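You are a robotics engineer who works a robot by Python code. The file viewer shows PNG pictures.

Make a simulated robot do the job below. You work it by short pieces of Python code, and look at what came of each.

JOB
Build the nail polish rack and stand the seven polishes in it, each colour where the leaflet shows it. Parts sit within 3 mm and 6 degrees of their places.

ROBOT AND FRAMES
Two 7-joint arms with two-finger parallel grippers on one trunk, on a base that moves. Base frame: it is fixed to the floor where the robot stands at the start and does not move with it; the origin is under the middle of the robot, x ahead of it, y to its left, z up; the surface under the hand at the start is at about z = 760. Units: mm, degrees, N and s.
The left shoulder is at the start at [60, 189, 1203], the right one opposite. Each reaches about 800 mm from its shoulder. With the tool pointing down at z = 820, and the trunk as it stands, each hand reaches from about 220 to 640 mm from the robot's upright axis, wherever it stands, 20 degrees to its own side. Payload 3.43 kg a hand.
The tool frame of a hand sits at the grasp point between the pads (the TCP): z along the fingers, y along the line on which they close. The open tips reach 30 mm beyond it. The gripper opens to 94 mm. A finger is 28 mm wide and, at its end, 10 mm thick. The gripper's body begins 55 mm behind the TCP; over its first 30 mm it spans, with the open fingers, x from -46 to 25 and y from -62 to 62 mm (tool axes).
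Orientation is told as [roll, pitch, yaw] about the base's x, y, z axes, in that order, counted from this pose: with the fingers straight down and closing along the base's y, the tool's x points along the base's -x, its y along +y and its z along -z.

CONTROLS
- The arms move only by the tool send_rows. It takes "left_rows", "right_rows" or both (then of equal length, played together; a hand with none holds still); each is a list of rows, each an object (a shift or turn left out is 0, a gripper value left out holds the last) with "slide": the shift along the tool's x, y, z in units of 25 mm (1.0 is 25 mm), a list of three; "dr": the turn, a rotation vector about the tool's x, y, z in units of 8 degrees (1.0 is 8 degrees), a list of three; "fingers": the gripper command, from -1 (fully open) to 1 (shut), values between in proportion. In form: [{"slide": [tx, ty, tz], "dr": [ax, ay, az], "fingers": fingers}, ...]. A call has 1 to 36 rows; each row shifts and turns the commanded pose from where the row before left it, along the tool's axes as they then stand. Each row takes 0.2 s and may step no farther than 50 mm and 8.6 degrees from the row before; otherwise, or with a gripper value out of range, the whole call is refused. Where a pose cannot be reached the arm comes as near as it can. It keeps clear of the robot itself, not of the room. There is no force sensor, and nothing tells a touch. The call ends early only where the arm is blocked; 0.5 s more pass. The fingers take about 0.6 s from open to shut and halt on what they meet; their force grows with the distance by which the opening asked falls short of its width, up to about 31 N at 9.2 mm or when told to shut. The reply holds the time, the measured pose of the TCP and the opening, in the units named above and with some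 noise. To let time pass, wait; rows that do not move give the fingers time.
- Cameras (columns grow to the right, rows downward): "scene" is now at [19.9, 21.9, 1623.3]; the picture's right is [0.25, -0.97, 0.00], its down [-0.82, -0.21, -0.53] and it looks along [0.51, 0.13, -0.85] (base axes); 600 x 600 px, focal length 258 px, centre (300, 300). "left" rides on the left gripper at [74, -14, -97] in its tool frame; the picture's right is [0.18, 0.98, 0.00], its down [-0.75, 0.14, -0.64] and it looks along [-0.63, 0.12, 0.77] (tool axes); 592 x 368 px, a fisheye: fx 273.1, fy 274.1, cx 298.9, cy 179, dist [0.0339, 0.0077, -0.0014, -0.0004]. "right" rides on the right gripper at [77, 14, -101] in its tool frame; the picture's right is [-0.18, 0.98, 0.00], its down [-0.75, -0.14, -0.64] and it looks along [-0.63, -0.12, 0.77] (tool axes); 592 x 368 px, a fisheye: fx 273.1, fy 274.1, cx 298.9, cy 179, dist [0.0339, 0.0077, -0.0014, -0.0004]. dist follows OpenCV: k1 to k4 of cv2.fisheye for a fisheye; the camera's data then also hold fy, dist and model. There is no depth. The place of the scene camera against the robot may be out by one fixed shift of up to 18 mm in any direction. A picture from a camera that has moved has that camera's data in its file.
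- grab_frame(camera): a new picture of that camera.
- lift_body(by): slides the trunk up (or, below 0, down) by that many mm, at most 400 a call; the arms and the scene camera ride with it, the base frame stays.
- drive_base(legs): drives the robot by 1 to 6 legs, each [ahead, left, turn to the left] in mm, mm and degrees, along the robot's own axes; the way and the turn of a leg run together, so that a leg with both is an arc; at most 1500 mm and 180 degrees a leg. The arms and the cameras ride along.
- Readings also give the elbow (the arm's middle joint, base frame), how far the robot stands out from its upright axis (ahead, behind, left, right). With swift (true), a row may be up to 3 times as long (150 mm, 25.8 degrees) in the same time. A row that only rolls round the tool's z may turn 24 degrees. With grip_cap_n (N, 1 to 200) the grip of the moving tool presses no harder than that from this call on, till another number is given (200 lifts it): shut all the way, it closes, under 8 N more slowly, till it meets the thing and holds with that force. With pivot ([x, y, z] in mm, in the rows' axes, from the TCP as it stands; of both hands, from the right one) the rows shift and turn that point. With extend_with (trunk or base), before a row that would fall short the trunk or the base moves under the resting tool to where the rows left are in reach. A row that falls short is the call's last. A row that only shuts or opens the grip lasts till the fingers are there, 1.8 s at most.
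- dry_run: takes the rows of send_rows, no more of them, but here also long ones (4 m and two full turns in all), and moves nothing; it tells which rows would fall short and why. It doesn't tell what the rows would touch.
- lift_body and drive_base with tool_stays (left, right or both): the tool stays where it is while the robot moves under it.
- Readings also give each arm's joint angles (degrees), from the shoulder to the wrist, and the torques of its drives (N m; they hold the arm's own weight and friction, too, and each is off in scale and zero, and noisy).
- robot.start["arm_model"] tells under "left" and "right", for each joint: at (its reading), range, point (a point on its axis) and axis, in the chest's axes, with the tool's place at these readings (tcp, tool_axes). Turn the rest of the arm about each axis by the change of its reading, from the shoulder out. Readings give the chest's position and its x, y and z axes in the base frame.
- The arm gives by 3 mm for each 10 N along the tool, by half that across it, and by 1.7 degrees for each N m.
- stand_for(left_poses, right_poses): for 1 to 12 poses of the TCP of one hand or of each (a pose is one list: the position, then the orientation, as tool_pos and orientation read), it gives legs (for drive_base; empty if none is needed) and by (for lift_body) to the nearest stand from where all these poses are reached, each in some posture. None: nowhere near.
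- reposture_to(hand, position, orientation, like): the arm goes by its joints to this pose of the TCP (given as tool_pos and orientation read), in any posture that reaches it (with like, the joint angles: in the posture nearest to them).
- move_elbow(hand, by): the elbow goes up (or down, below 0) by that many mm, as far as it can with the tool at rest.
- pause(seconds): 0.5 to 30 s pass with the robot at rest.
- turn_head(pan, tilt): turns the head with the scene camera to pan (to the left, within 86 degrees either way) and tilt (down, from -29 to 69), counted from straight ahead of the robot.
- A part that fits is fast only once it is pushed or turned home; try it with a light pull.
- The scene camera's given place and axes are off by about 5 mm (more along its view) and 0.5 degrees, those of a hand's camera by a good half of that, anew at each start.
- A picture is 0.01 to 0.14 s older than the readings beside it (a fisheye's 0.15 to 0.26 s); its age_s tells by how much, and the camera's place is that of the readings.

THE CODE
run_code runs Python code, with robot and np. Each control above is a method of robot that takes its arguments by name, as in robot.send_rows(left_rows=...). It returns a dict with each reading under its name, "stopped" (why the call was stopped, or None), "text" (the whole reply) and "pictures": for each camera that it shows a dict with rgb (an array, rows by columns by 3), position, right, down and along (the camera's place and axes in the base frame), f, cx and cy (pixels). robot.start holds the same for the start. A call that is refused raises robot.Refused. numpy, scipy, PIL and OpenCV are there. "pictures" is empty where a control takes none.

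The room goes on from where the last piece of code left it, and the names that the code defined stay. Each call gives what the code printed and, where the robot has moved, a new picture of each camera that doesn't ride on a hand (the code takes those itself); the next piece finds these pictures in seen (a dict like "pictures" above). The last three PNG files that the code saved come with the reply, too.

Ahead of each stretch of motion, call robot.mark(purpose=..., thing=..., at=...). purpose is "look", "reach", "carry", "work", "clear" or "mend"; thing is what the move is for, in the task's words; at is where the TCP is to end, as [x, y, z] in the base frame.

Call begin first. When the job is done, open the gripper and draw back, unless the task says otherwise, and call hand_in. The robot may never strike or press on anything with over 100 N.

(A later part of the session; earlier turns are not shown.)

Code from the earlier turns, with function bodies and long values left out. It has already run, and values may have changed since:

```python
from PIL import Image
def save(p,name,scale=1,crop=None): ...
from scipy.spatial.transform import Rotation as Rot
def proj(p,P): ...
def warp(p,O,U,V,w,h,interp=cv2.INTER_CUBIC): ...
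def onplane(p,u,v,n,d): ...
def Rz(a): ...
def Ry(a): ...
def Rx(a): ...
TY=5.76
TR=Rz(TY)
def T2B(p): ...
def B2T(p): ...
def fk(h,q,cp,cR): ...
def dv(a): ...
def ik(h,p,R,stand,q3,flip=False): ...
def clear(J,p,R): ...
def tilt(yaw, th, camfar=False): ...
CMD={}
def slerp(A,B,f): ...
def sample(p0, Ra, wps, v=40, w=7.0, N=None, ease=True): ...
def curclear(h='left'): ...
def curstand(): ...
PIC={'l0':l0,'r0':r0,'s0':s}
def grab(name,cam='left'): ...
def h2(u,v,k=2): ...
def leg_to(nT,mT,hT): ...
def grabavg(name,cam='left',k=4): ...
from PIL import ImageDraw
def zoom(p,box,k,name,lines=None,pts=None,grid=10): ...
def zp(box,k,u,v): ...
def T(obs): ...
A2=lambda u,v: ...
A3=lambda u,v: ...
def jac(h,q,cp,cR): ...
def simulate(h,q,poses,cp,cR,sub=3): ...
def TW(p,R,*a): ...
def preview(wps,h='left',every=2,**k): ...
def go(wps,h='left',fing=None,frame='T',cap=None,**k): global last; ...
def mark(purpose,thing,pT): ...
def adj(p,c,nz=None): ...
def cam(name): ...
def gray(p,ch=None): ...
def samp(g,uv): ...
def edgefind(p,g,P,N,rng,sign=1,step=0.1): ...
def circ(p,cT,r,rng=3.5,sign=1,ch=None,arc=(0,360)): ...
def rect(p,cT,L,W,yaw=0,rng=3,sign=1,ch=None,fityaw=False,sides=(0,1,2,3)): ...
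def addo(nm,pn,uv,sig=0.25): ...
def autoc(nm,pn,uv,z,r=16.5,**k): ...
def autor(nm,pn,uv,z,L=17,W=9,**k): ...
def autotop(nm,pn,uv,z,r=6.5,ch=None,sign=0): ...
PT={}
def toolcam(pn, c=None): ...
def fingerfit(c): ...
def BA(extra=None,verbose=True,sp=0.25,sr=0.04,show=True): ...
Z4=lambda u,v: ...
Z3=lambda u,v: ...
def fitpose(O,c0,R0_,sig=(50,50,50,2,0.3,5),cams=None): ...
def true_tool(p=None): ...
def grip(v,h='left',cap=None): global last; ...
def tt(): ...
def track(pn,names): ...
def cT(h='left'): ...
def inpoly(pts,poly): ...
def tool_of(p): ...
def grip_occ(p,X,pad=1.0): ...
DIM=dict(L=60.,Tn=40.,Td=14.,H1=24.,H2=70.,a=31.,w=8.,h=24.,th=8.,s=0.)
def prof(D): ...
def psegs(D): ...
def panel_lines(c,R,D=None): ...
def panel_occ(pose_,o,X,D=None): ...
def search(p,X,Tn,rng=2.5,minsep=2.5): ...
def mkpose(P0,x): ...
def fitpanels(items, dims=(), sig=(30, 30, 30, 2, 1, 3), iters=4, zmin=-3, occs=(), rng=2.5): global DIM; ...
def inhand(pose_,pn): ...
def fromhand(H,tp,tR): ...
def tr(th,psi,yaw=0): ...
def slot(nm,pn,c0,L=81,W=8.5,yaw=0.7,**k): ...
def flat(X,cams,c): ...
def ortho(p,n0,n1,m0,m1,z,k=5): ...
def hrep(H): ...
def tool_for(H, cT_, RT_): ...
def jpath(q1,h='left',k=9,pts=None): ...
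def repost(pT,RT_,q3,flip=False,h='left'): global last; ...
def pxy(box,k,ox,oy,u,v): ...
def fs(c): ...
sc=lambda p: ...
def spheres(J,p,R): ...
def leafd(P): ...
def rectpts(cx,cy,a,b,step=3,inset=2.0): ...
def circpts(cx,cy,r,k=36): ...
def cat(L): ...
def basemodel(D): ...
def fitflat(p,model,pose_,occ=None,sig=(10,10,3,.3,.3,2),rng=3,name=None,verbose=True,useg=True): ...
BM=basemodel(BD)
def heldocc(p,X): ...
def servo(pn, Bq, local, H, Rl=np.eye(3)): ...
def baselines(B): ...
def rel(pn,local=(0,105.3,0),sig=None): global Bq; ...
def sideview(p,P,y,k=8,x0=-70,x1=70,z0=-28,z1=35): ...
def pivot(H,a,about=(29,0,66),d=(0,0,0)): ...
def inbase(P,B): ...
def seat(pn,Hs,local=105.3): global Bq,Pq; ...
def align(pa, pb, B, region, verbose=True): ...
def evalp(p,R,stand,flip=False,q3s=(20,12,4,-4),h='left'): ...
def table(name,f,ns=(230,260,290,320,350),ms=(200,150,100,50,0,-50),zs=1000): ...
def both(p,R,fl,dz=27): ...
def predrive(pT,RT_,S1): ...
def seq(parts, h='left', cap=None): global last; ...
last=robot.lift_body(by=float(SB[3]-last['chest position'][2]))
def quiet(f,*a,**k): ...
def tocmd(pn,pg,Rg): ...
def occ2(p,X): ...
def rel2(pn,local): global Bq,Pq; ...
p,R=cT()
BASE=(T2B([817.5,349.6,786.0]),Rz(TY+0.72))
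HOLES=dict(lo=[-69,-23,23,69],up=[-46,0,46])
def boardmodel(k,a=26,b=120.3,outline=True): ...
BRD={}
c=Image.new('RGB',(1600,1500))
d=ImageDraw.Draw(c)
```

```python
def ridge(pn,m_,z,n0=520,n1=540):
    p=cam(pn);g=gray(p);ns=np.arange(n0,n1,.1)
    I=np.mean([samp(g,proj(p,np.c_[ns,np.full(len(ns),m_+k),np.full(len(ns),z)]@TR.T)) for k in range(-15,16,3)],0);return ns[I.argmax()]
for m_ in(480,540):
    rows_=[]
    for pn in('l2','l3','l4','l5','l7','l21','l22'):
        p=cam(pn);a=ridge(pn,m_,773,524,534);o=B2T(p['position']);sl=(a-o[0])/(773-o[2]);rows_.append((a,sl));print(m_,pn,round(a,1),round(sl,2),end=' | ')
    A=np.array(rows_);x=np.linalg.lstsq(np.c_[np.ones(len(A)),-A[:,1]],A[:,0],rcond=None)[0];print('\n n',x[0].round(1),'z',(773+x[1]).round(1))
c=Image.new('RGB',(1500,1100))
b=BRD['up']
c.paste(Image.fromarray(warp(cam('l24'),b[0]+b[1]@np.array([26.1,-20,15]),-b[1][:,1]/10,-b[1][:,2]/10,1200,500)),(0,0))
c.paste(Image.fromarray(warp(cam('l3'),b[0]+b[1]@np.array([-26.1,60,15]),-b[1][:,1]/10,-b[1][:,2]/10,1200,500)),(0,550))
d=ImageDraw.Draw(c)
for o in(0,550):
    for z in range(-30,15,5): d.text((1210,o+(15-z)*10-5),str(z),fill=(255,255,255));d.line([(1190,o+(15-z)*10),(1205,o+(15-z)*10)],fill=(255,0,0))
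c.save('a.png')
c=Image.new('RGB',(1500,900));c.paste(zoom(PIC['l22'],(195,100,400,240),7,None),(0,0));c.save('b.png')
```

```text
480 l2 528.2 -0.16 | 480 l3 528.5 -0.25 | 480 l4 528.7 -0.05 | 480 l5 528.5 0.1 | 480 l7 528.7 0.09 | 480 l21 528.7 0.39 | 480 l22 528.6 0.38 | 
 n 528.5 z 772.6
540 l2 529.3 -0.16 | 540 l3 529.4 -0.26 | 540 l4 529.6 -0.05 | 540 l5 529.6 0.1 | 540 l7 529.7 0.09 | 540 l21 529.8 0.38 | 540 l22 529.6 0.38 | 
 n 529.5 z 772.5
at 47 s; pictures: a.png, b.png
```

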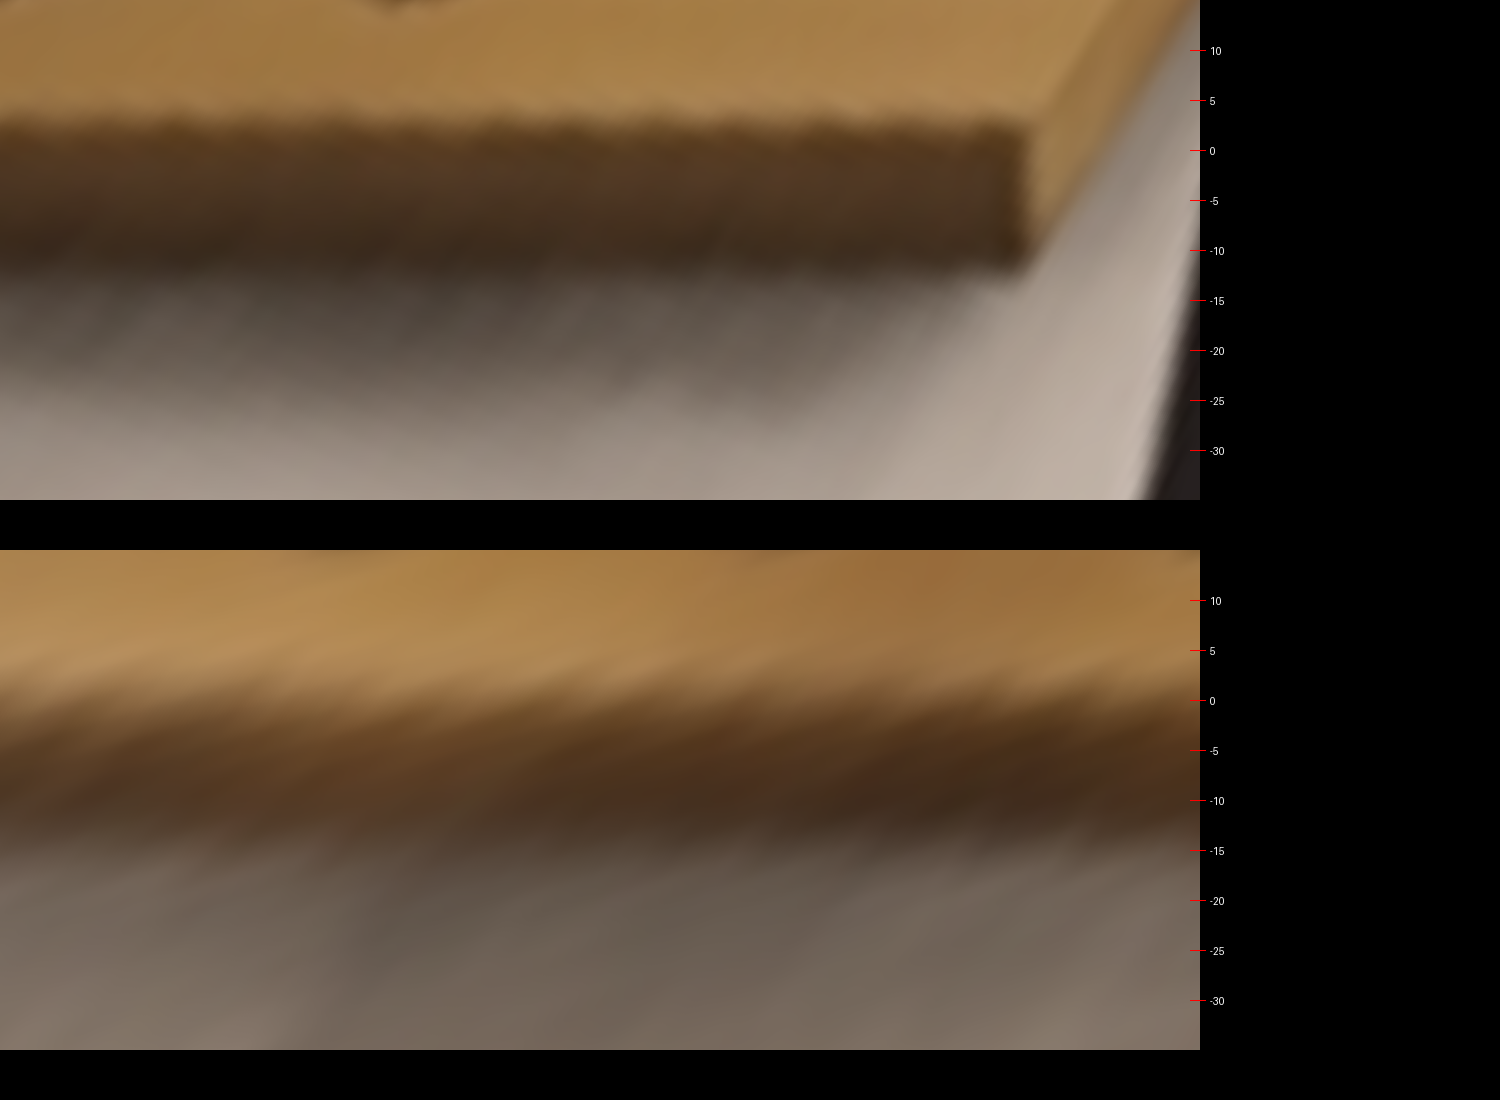

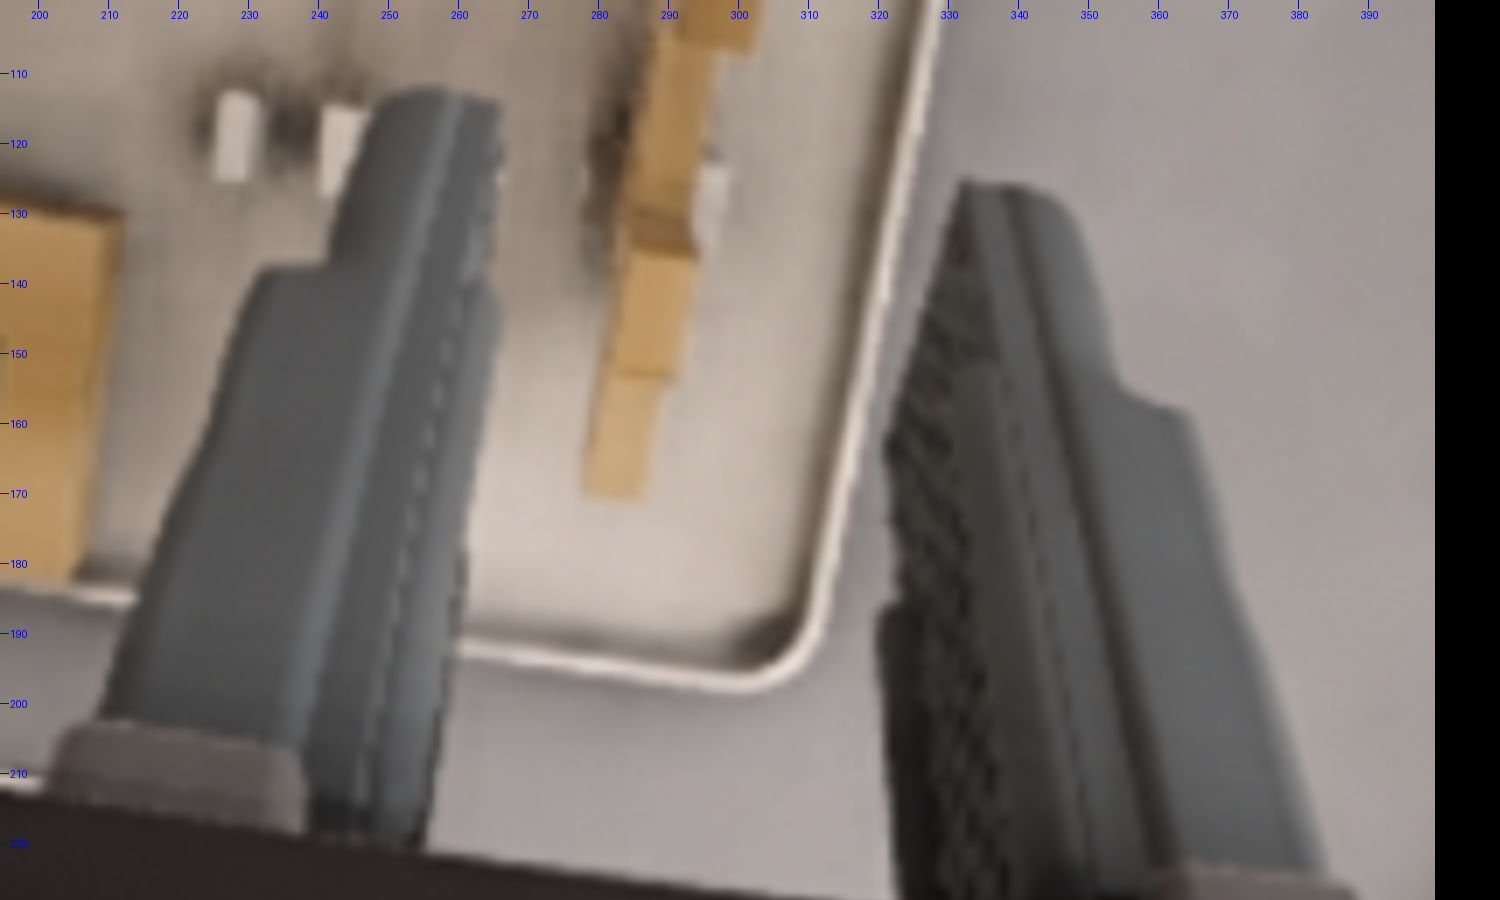

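```python
tc=toolcam('l4');print('far tip corner',onplane(tc,320.7,163.5,np.array([0,1,0]),17.9+1.1).round(1),onplane(tc,332.2,124.7,np.array([0,1,0]),17.9+1.1).round(1))
LAM=24
def Rb(yaw,lam=LAM): return Rz(yaw)@tilt(90,lam,1)
p,R=cT()
wps=[((785,250,880),R,28),((715,300,900),tr(24,-180,3)),((640,385,900),tr(27,-180,10))]
ps=sample(*CMD['left'],[TW(*w) for w in wps]);cpn,cRn=np.array(last['chest position']),np.array(last['chest axes']).T
o=simulate('left',last['left_joint angles'],ps,cpn,cRn)
for x,pp in zip(o,ps): print(B2T(pp[0]).round(),x[0].round(),x[3])
PRE=(np.array([564,511,865.]),Rb(-2.7))
for q3 in(30,40):
    r=ik('left',*PRE,curstand(),q3,True);print(r[0].round())
q0=o[-1][0];q1=r[0]
for f in np.linspace(0,1,9):
    q=q0+(q1-q0)*f;p_,R_,P_,_=fk('left',q,cpn,cRn);print(round(f,2),B2T(p_).round(),(TR.T@R_)[:,2].round(2),clear(B2T(P_[1:6]),B2T(p_),TR.T@R_))
```

```text
far tip corner [-14.1  19.   29.6] [14.7 19.  28.6]
[830. 248. 844.] [ 68.  44.  16.  66.   8.  33. 162.] {'shelf': 37, 'up': 224, 'leaf': 101, 'wall': 44, 'lwall': 485}
[809. 249. 861.] [ 68.  38.  18.  72.   9.  32. 161.] {'shelf': 36, 'up': 210, 'leaf': 113, 'wall': 65, 'lwall': 484}
[789. 250. 877.] [ 69.  32.  19.  77.   9.  31. 160.] {'shelf': 35, 'up': 199, 'leaf': 126, 'wall': 85, 'lwall': 483}
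[760. 268. 887.] [ 72.  26.  21.  83.  12.  28. 155.] {'shelf': 43, 'up': 195, 'leaf': 138, 'wall': 116, 'lwall': 466}
[730. 289. 896.] [ 76.  20.  24.  88.  16.  26. 148.] {'shelf': 57, 'up': 195, 'leaf': 135, 'wall': 148, 'lwall': 445}
[703. 314. 900.] [ 81.  16.  26.  92.  21.  25. 142.] {'shelf': 75, 'up': 201, 'leaf': 115, 'wall': 178, 'lwall': 421}
[678. 342. 900.] [ 86.  13.  28.  94.  26.  24. 134.] {'shelf': 95, 'up': 210, 'leaf': 95, 'wall': 206, 'lwall': 395}
[653. 371. 900.] [ 91.  10.  30.  95.  31.  23. 127.] {'shelf': 116, 'up': 221, 'leaf': 76, 'wall': 234, 'lwall': 369}
[640. 385. 900.] [ 94.   9.  32.  95.  33.  23. 123.] {'shelf': 127, 'up': 227, 'leaf': 66, 'wall': 248, 'lwall': 356}
[ 99.  21.  30.  85. 147. -31.  70.]
[ 99.  16.  40.  77. 149. -33.  68.]
0.0 [640. 385. 900.] [ 0.45  0.08 -0.89] {'shelf': 127, 'up': 227, 'leaf': 66, 'wall': 248, 'lwall': 356}
0.12 [662. 413. 911.] [ 0.55  0.18 -0.82] {'shelf': 127, 'up': 228, 'leaf': 66, 'wall': 246, 'lwall': 338}
0.25 [672. 446. 921.] [ 0.58  0.3  -0.76] {'shelf': 127, 'up': 230, 'leaf': 65, 'wall': 251, 'lwall': 319}
0.38 [669. 479. 926.] [ 0.56  0.43 -0.71] {'shelf': 124, 'up': 232, 'leaf': 64, 'wall': 263, 'lwall': 295}
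0.5 [654. 507. 925.] [ 0.48  0.53 -0.7 ] {'shelf': 128, 'up': 234, 'leaf': 63, 'wall': 265, 'lwall': 271}
0.62 [632. 526. 916.] [ 0.36  0.59 -0.72] {'shelf': 130, 'up': 237, 'leaf': 61, 'wall': 274, 'lwall': 252}
0.75 [606. 534. 902.] [ 0.23  0.59 -0.77] {'shelf': 131, 'up': 240, 'leaf': 59, 'wall': 285, 'lwall': 239}
0.88 [582. 529. 884.] [ 0.11  0.53 -0.84] {'shelf': 133, 'up': 243, 'leaf': 57, 'wall': 296, 'lwall': 232}
1.0 [564. 511. 865.] [ 0.02  0.41 -0.91] {'shelf': 135, 'up': 246, 'leaf': 53, 'wall': 305, 'lwall': 232}
at 47 s; pictures: none, as the robot has not moved
```

```python
p,R=cT()
mark('clear','side panel',[640,385,900])
seq([([(p+[0,0,6],R,7)],None,dict(ease=False)),(None,36,{}),(wps[:1],None,dict(ease=False)),(wps[1:],63,dict(ease=False))])
mark('reach','lower shelf board (four holes)',[564,511,806])
repost(*PRE,36,True)
save(grabavg('l29'),'a.png',2);tt()
```

```text
t 50.0 stop None | left T-pos [639.8 385.6 900.5] err(T) [-0.2  0.6  0.5] rot [-0.1 -0.1 -0.3] gap 62.6 q [94.3, 8.7, 31.7, 95.9, 34.4, 23.5, 121.4] chestz 999.1 clr {'shelf': 129, 'up': 228, 'leaf': 64, 'wall': 251, 'lwall': 355}
like [ 99.  18.  36.  81. 148. -32.  69.]
t 52.5 stop None | left T-pos [563.4 511.8 863.9] err(T) [-0.6  0.8 -1.1] rot [-0.1 -0.  -0.4] gap 62.6 q [99.6, 19.2, 30.8, 84.6, 148.2, -31.4, 68.0] chestz 992.7 clr {'shelf': 134, 'up': 242, 'leaf': 51, 'wall': 307, 'lwall': 230}
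cam-derived tool [563.  510.3 864.9] err [-1.  -0.7 -0.1] [-0.18  0.11 -0.25]
at 53 s; pictures: scene, a.png
```

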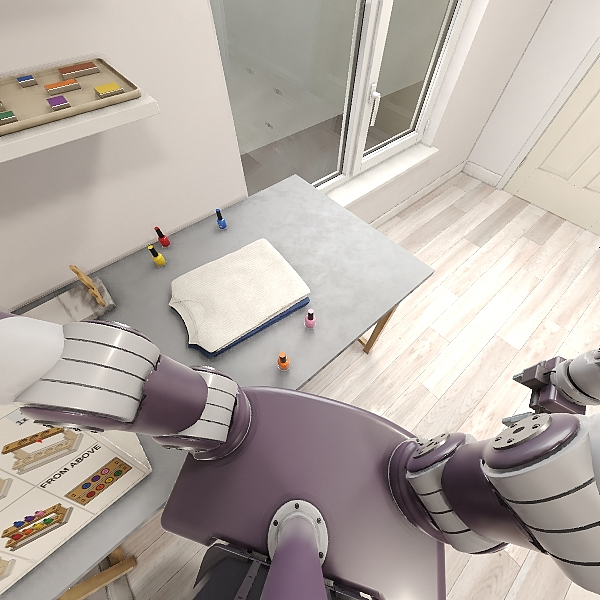

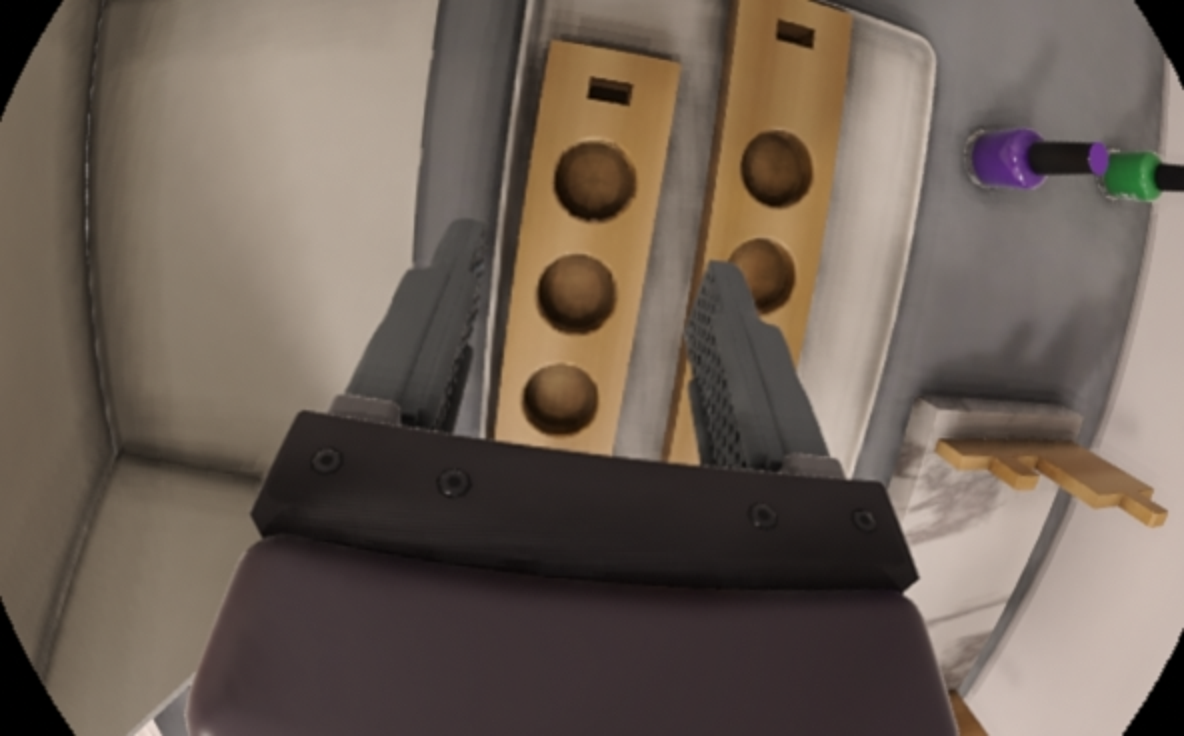

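```python
def boardmodel(k,a=26.2,b=122.6,outline=True):
    L=[rectpts(0,y,8.35,4.4,2,1.8) for y in(-105.3,105.3)]+[circpts(0,y,16.1) for y in HOLES[k]]
    if outline: L.append(rectpts(0,0,a,b,4))
    return cat(L)
Q=fitflat(cam('l29'),boardmodel('lo'),BRD['lo'],sig=(3,3,2,.08,.08,1))
yw=np.degrees(np.arctan2(Q[1][1,0],Q[1][0,0]))
g=tocmd('l29',Q[0]+Q[1]@np.array([0,20,26.2]),Rb(yw));print(g[0])
go([(g[0]+[0,0,12],g[1],25),(g[0],g[1],8)]);print(last['left_joint torques']);grabavg('l30')
Q=fitflat(cam('l30'),boardmodel('lo'),BRD['lo'],sig=(3,3,3,.08,.08,1),name='a.png')
def handin(pn,Q,lam=None):
    tp,tR=tool_of(cam(pn));print('TCP in board',((tp-Q[0])@Q[1]).round(2),'rot',np.degrees(Rot.from_matrix(Q[1].T@tR@Rb(0,lam or LAM).T).as_rotvec()).round(2))
handin('l30',Q)
```

```text
flat [561.55 484.85 779.99] [-0.07  0.01 -2.71] sd [0.04 0.05 0.17 0.07 0.08 0.04] 225 rms 0.74
[563.47601748 505.59952822 806.31076228]
t 54.0 stop None | left T-pos [564.2 505.  805.2] err(T) [ 0.8 -0.6 -1.1] rot [-0.1 -0.1  0.1] gap 62.6 q [98.8, 22.7, 37.7, 82.2, 138.4, -25.1, 80.2] chestz 992.7 clr {'shelf': 151, 'up': 254, 'leaf': 32, 'wall': 306, 'lwall': 238}
[1.05, -13.6, -12.34, -5.29, -0.18, 0.17, 0.1]
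flat [563.94 485.35 780.33] [ 0.01 -0.   -2.8 ] sd [0.04 0.04 0.14 0.07 0.08 0.04] 174 rms 0.72
TCP in board [-0.3  18.01 25.15] rot [ 0.1  -0.18  0.33]
at 54 s; pictures: scene, a.png
```

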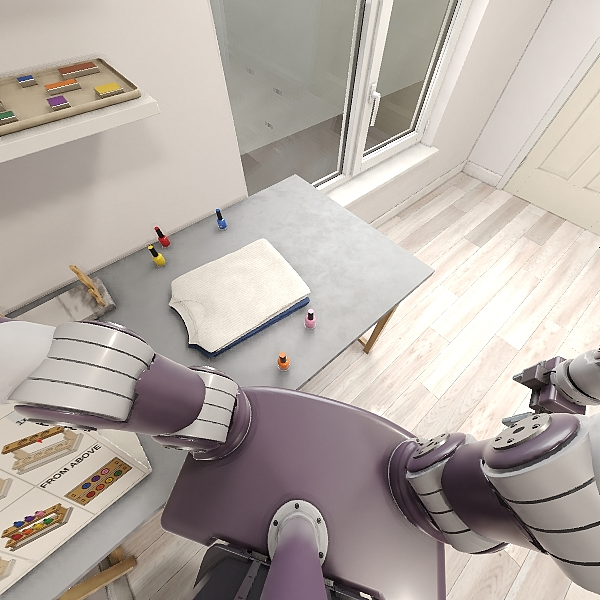

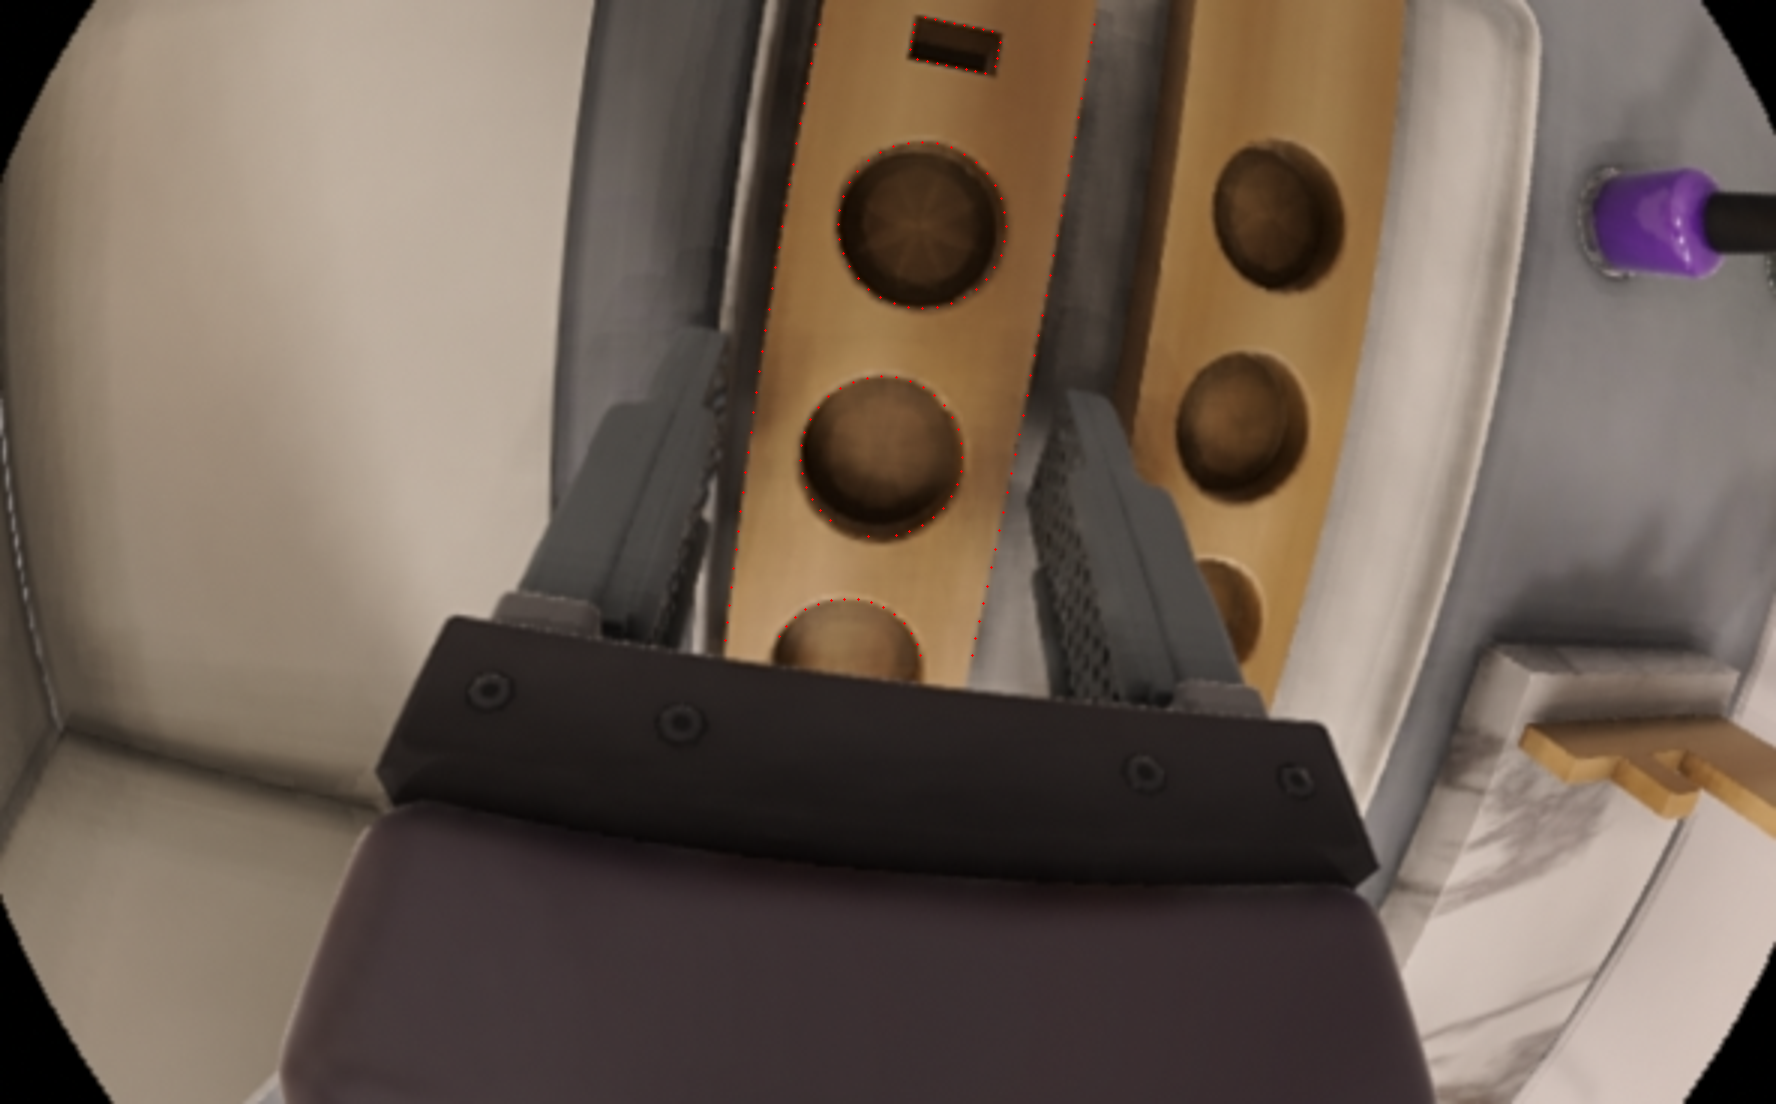

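```python
p,R=cT()
mark('carry','lower shelf board (four holes)',[786,367,849])
seq([(None,1,{}),([(p+[3,0,35],R,12)],None,{})]);grabavg('l31')
Hb=inhand(Q,'l30')
Q1=fitflat(cam('l31'),boardmodel('lo'),fromhand(Hb,*tool_of(cam('l31'))),sig=(2,2,2,1.5,1.5,1),name='a.png');handin('l31',Q1)
```

```text
t 55.6 stop None | left T-pos [566.3 505.7 840.3] err(T) [-0.2  0.1 -1. ] rot [-0.1  0.1  0.1] gap 51.2 q [98.6, 20.5, 33.4, 84.3, 143.9, -28.8, 74.2] chestz 992.7 clr {'shelf': 140, 'up': 245, 'leaf': 47, 'wall': 304, 'lwall': 237}
flat [564.12 485.06 815.45] [-0.01 -0.39 -2.75] sd [0.06 0.05 0.25 0.21 0.62 0.05] 139 rms 0.81
TCP in board [ 0.2  18.55 25.13] rot [0.01 0.42 0.31]
at 56 s; pictures: scene, a.png
```

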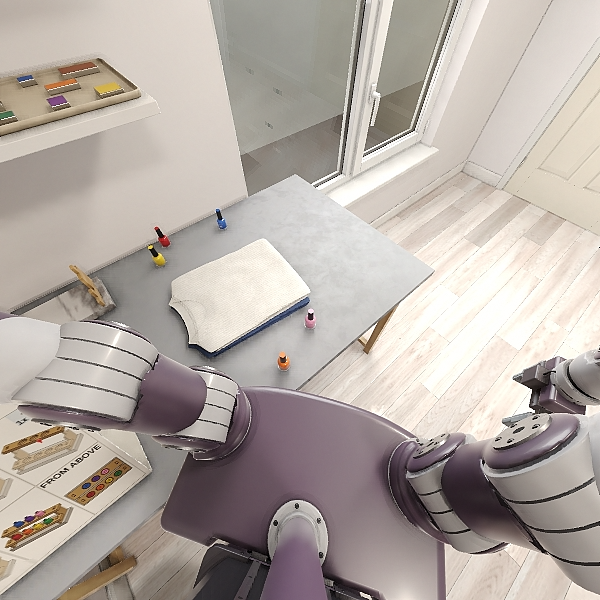

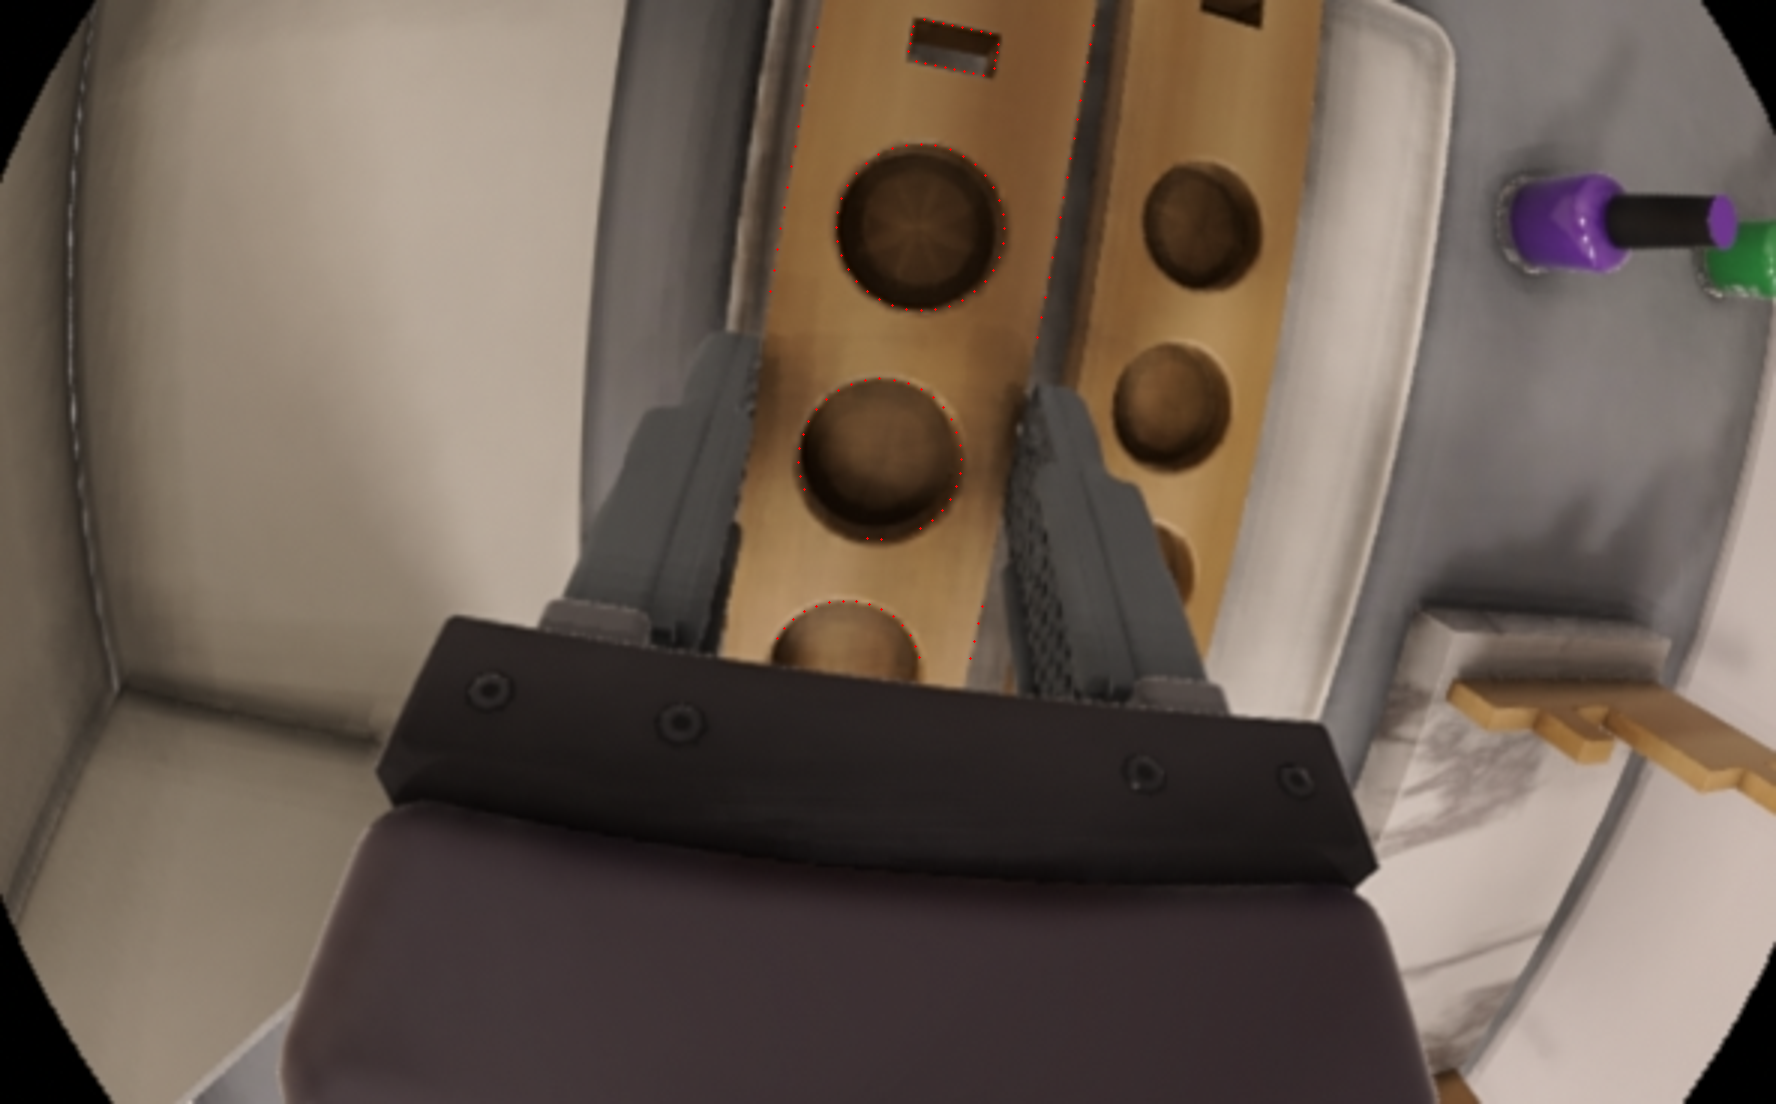

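```python
Hb=inhand(Q1,'l31');Hb=(Hb[0],Hb[1]@Ry(0.3))
def tool_at(B,local,Hh):
    c=B[0]+B[1]@np.array(local,float);Rg=B[1]@Hh[1].T;return B2T(c-Rg@Hh[0]),TR.T@Rg
gB=tool_at(BASE,[-31,0,65],Hb);print(gB[0])
w1=tool_at(BASE,[-95,0,68],Hb)
wps=[((620,440,872),slerp(cT()[1],w1[1],.5)),w1]
ps=preview(wps+[gB,tool_at(BASE,[-31,0,37.5],Hb)],every=1,v=32)
```

```text
[786.341972   367.75517195 876.12695316]
0 [576. 494. 847.] [ 96.  20.  33.  84. 144. -30.  76.] err 0.0 0.0 {'shelf': 131, 'up': 241, 'leaf': 56, 'wall': 293, 'lwall': 249}
1 [594. 472. 857.] [ 92.  19.  33.  84. 145. -34.  79.] err 0.0 0.0 {'shelf': 114, 'up': 233, 'leaf': 73, 'wall': 274, 'lwall': 271}
2 [612. 450. 868.] [ 88.  19.  32.  83. 146. -37.  82.] err 0.0 0.0 {'shelf': 97, 'up': 224, 'leaf': 89, 'wall': 256, 'lwall': 294}
3 [634. 430. 873.] [ 84.  20.  31.  81. 147. -41.  85.] err 0.0 0.0 {'shelf': 81, 'up': 218, 'leaf': 104, 'wall': 233, 'lwall': 314}
4 [659. 412. 875.] [ 81.  23.  29.  78. 148. -44.  87.] err 0.0 0.0 {'shelf': 66, 'up': 214, 'leaf': 116, 'wall': 208, 'lwall': 332}
5 [684. 394. 876.] [ 77.  27.  27.  74. 149. -48.  89.] err 0.0 0.0 {'shelf': 53, 'up': 212, 'leaf': 114, 'wall': 182, 'lwall': 349}
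6 [709. 376. 878.] [ 74.  31.  25.  69. 150. -51.  90.] err 0.0 0.0 {'shelf': 42, 'up': 213, 'leaf': 109, 'wall': 157, 'lwall': 367}
7 [737. 367. 878.] [ 72.  36.  22.  63. 152. -56.  90.] err 0.0 0.0 {'shelf': 34, 'up': 219, 'leaf': 99, 'wall': 129, 'lwall': 377}
8 [768. 368. 877.] [ 71.  45.  17.  54. 153. -61.  88.] err 0.0 0.0 {'shelf': 33, 'up': 234, 'leaf': 83, 'wall': 98, 'lwall': 376}
9 [786. 368. 864.] [ 71.  51.  14.  48. 154. -63.  87.] err 0.0 0.0 {'shelf': 41, 'up': 253, 'leaf': 71, 'wall': 80, 'lwall': 376}
10 [786. 368. 849.] [ 71.  52.  15.  48. 153. -61.  88.] err 0.0 0.0 {'shelf': 49, 'up': 260, 'leaf': 69, 'wall': 80, 'lwall': 376}
at 56 s; pictures: none, as the robot has not moved
```

```python
go(wps,v=30);grabavg('l32')
Q1=fitflat(cam('l32'),boardmodel('lo'),fromhand(Hb,*tool_of(cam('l32'))),sig=(2,2,2,1.5,.3,1));handin('l32',Q1)
def box_occ(P,lo,hi):
    def f(p,X):
        o=(p['position']-P[0])@P[1];d=(X-P[0])@P[1]-o;t1=(np.array(lo)-o)/d;t2=(np.array(hi)-o)/d;tn=np.minimum(t1,t2).max(1);tf=np.maximum(t1,t2).min(1);return (tn<tf)&(tn<0.995)&(tf>0)
    return f
def rackedges(top=False):
    P,Tn=BM;L=[(P,Tn)];S_=psegs(DIM)
    for y in(105.3,-105.3):
        for a,b in S_:
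            if max(a[2],b[2])<1 : continue
            l=np.linalg.norm(b-a);f=np.linspace(2.2/l,1-2.2/l,max(3,int(l/3)))[:,None];X=a*(1-f)+b*f+[0,y,0];L.append((X,np.tile((b-a)/l,(len(X),1))))
    return cat(L)
def rackocc(B,extra=()):
    def f(p,X):
        o=np.zeros(len(X),bool)
        for y in(105.3,-105.3): o|=panel_occ((B[0]+B[1]@np.array([0,y,0]),B[1]),p['position'],X)
        for e in extra: o|=e(p,X)
        return o
    return f
def fitrack(pn,extra,name=None):
    p=cam(pn)
    def oc(p,X):
        o=np.zeros(len(X),bool)
        for y in(105.3,-105.3): o|=panel_occ((BASE[0]+BASE[1]@np.array([0,y,0]),BASE[1]),p['position'],X+[0,0,.5],{**DIM,'th':13,'L':63})
        for e in extra: o|=e(p,X)
        return o
    return fitflat(p,cat([rectpts(0,0,65,125.4,3)]),BASE,oc,sig=(10,10,2,.08,.08,2),name=name)
bocc=box_occ(Q1,[-28,-125,-17],[28,125,1])
Bq=fitrack('l32',[bocc],'a.png')
PL=fitpanels([((Bq[0]+Bq[1]@np.array([0,105.3,0]),Bq[1]),['l32'])],sig=(1,.4,2,1,.3,.3),zmin=1)[0];inbase(PL,Bq)
zoom(cam('l32'),(330,0,560,130),7,'b.png',panel_lines(*PL)+baselines(Bq))
```

```text
t 57.9 stop None | left T-pos [722.1 366.7 878.2] err(T) [-0.2 -0.3 -0.9] rot [-0.2 -0.1 -0.2] gap 51.2 q [72.6, 32.4, 23.6, 67.4, 151.1, -53.0, 90.2] chestz 993.3 clr {'shelf': 37, 'up': 213, 'leaf': 108, 'wall': 146, 'lwall': 375}
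flat [722.3  346.14 852.7 ] [-0.39 -0.09  0.37] sd [0.06 0.06 0.26 0.23 0.28 0.06] 136 rms 0.76
TCP in board [ 0.06 18.44 25.29] rot [0.18 0.18 0.36]
flat [816.3  348.78 785.95] [-0.    0.    0.72] sd [1.5  0.68 1.97 0.08 0.08 0.1 ] 67 rms 0.23
panel [815.26 454.48 785.57] [-0.09 -0.16  0.36] sd [0.29 0.14 0.3  0.12 0.21 0.07]
{'L': np.float64(59.94), 'Tn': 40.0, 'Td': 14.0, 'H1': np.float64(21.88), 'H2': np.float64(67.69), 'a': np.float64(30.99), 'w': np.float64(7.89), 'h': np.float64(22.43), 'th': np.float64(7.53), 's': np.float64(0.35)} [('l32', 153)] rms 0.69
panel in base frame [  0.3  105.71  -0.38] rot [-0.09 -0.16 -0.36]
at 58 s; pictures: scene, a.png, b.png
```

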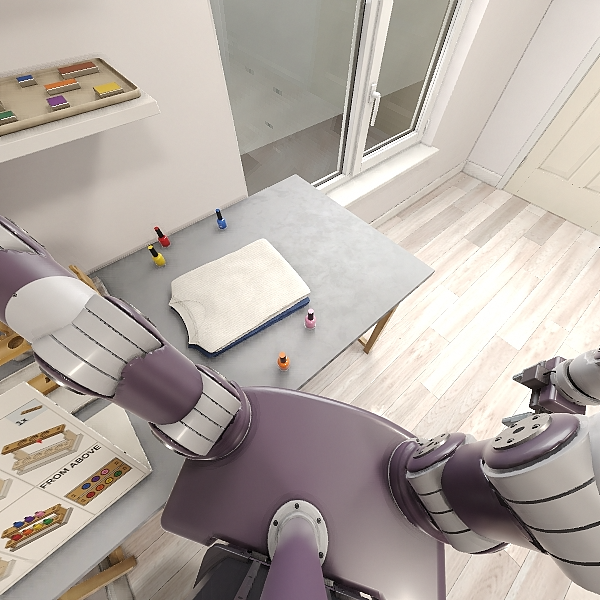

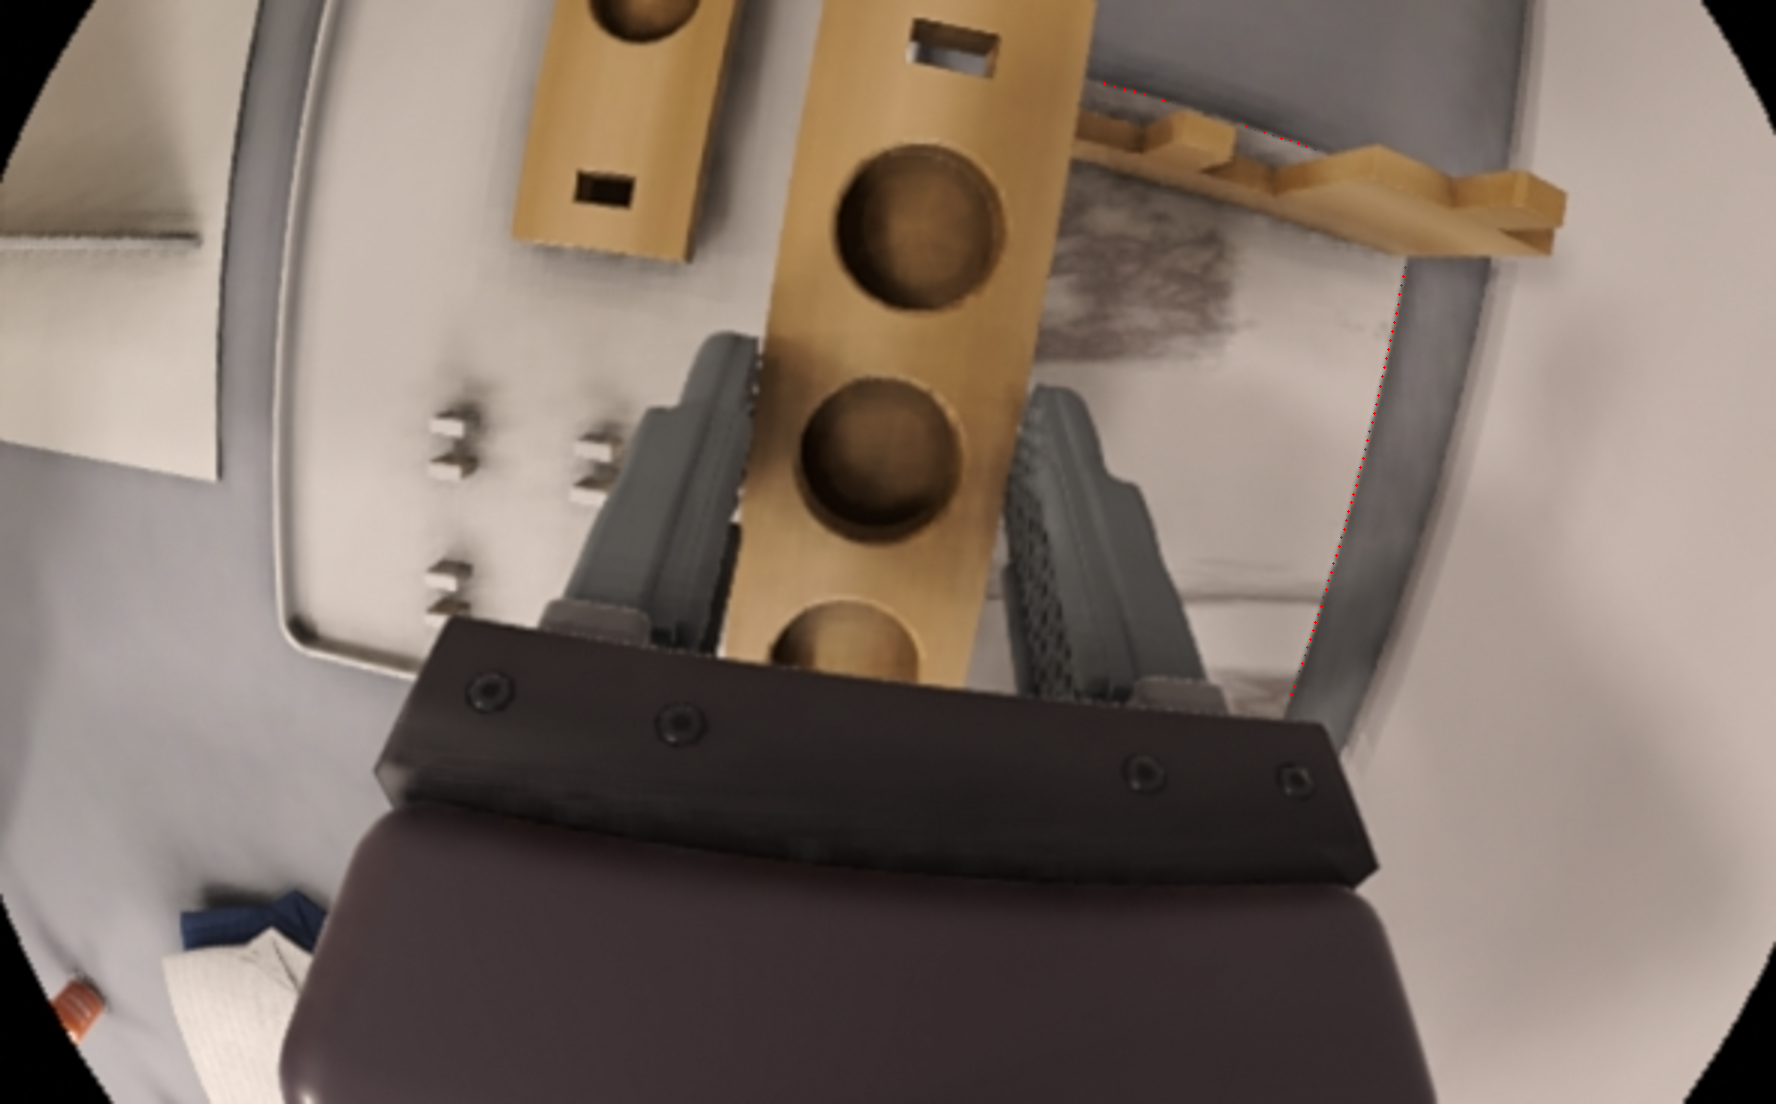

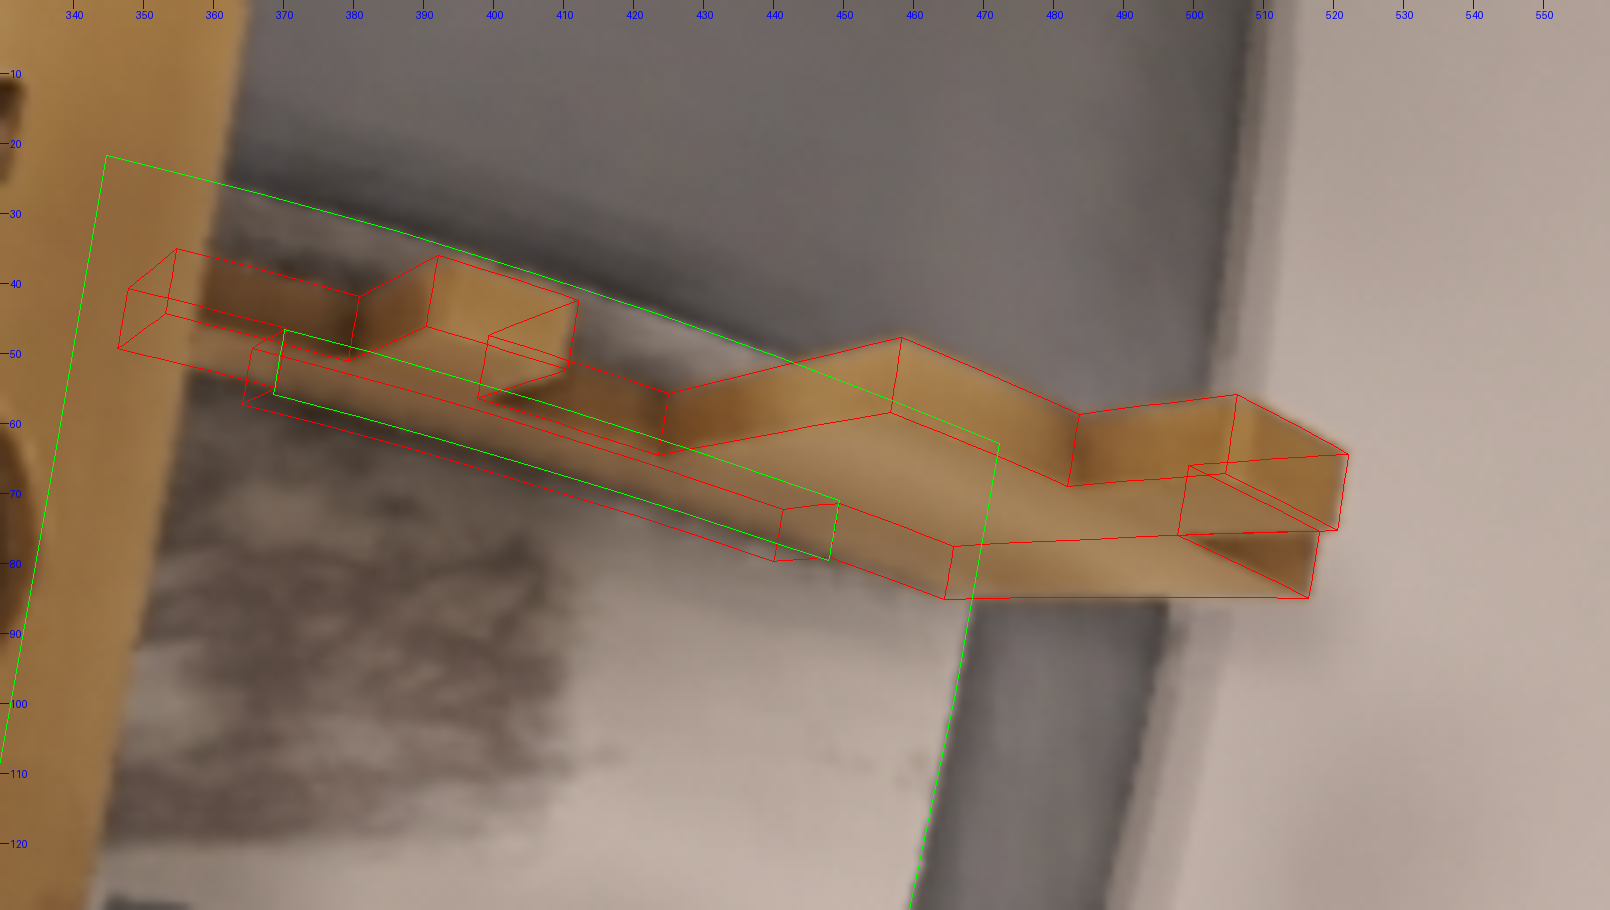

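```python
_grip_occ=grip_occ;XOCC=[]
def grip_occ(p,X,pad=1.0):
    o=_grip_occ(p,X,pad)
    for e in XOCC: o|=e(p,X)
    return o
def bmeasure(pn,k,Hh,tabx,tabz,new=True,name=None):
    global XOCC,Q1,Bq,PL
    if new: grabavg(pn)
    XOCC=[];Q1=fitflat(cam(pn),boardmodel(k),fromhand(Hh,*tool_of(cam(pn))),sig=(2,2,2,1.5,.3,1),verbose=False,name=name)
    XOCC=[box_occ(Q1,[-27.5,-124,-16.5],[27.5,124,.5])]+([box_occ(LOW,[-27.5,-124,-16.5],[27.5,124,.5])] if k=='up' else [])
    Bq=quiet(fitrack,pn,[])
    PL=quiet(fitpanels,[((Bq[0]+Bq[1]@np.array([0,105.6,0]),Bq[1]@Rz(-.3)),[pn])],sig=(1.5,1,2,1.5,.2,.3),zmin=1)[0];XOCC=[]
    tab=PL[0]+PL[1]@np.array([tabx,0,tabz]);Rr=Bq[1]
    sl=Q1[0]+Q1[1]@np.array([0,105.3,-15.6]);sr=Q1[0]+Q1[1]@np.array([0,-105.3,-15.6])
    inbase(PL,Bq);handin(pn,Q1)
    print('left slot bottom - tab top',((sl-tab)@Rr).round(2),'right slot bottom - (tab-211)',((sr-tab)@Rr+[0,211,0]).round(2),'board rot',np.degrees(Rot.from_matrix(Rr.T@Q1[1]).as_rotvec()).round(2),'base yaw',round(np.degrees(np.arctan2(Rr[1,0],Rr[0,0]))-TY,2))
    return tab,Rr
def btarget(pn,tab,Rr,d,roll=0,yaw=0):
    Rg=Rr@Rz(yaw)@Rx(roll);cg=tab+Rr@np.array(d,float)-Rg@np.array([0,105.3,-15.6])
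    Hh=inhand(Q1,pn);Rt=Rg@Hh[1].T;return tocmd(pn,cg-Rt@Hh[0],Rt)
tab,Rr=bmeasure('l32','lo',Hb,-31,44.3,False)
Hb=inhand(Q1,'l32')
g=btarget('l32',tab,Rr,[0,0,4],-0.7);print(g[0])
go([(g[0]+[-12,0,2],g[1],22),(g[0],g[1],7)])
tab,Rr=bmeasure('l33','lo',Hb,-31,44.3,name='a.png')
zoom(cam('l33'),(270,0,460,100),8,'b.png',panel_lines(*PL)+baselines(Bq))
```

```text
panel in base frame [  0.43 105.78  -0.55] rot [-0.1  -0.13 -0.38]
TCP in board [ 0.06 18.44 25.29] rot [0.18 0.18 0.36]
left slot bottom - tab top [-62.68  -2.34   6.76] right slot bottom - (tab-211) [-63.96  -1.93   8.19] board rot [-0.39 -0.09 -0.35] base yaw 0.72
[785.57720165 370.30716576 876.83638138]
t 60.1 stop None | left T-pos [785.2 370.3 876.6] err(T) [-0.4 -0.  -0.2] rot [ 0.1  0.1 -0. ] gap 51.2 q [71.0, 50.1, 13.4, 48.6, 154.3, -64.1, 86.1] chestz 993.3 clr {'shelf': 34, 'up': 244, 'leaf': 73, 'wall': 83, 'lwall': 372}
panel in base frame [  0.48 104.45  -0.47] rot [ 0.02 -0.13 -0.37]
TCP in board [ 0.2  18.7  25.23] rot [-0.25  0.29  0.24]
left slot bottom - tab top [-1.02  0.2   4.89] right slot bottom - (tab-211) [-0.36  0.6   4.94] board rot [-0.01 -0.18  0.18] base yaw 0.8
at 60 s; pictures: scene, a.png, b.png
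```

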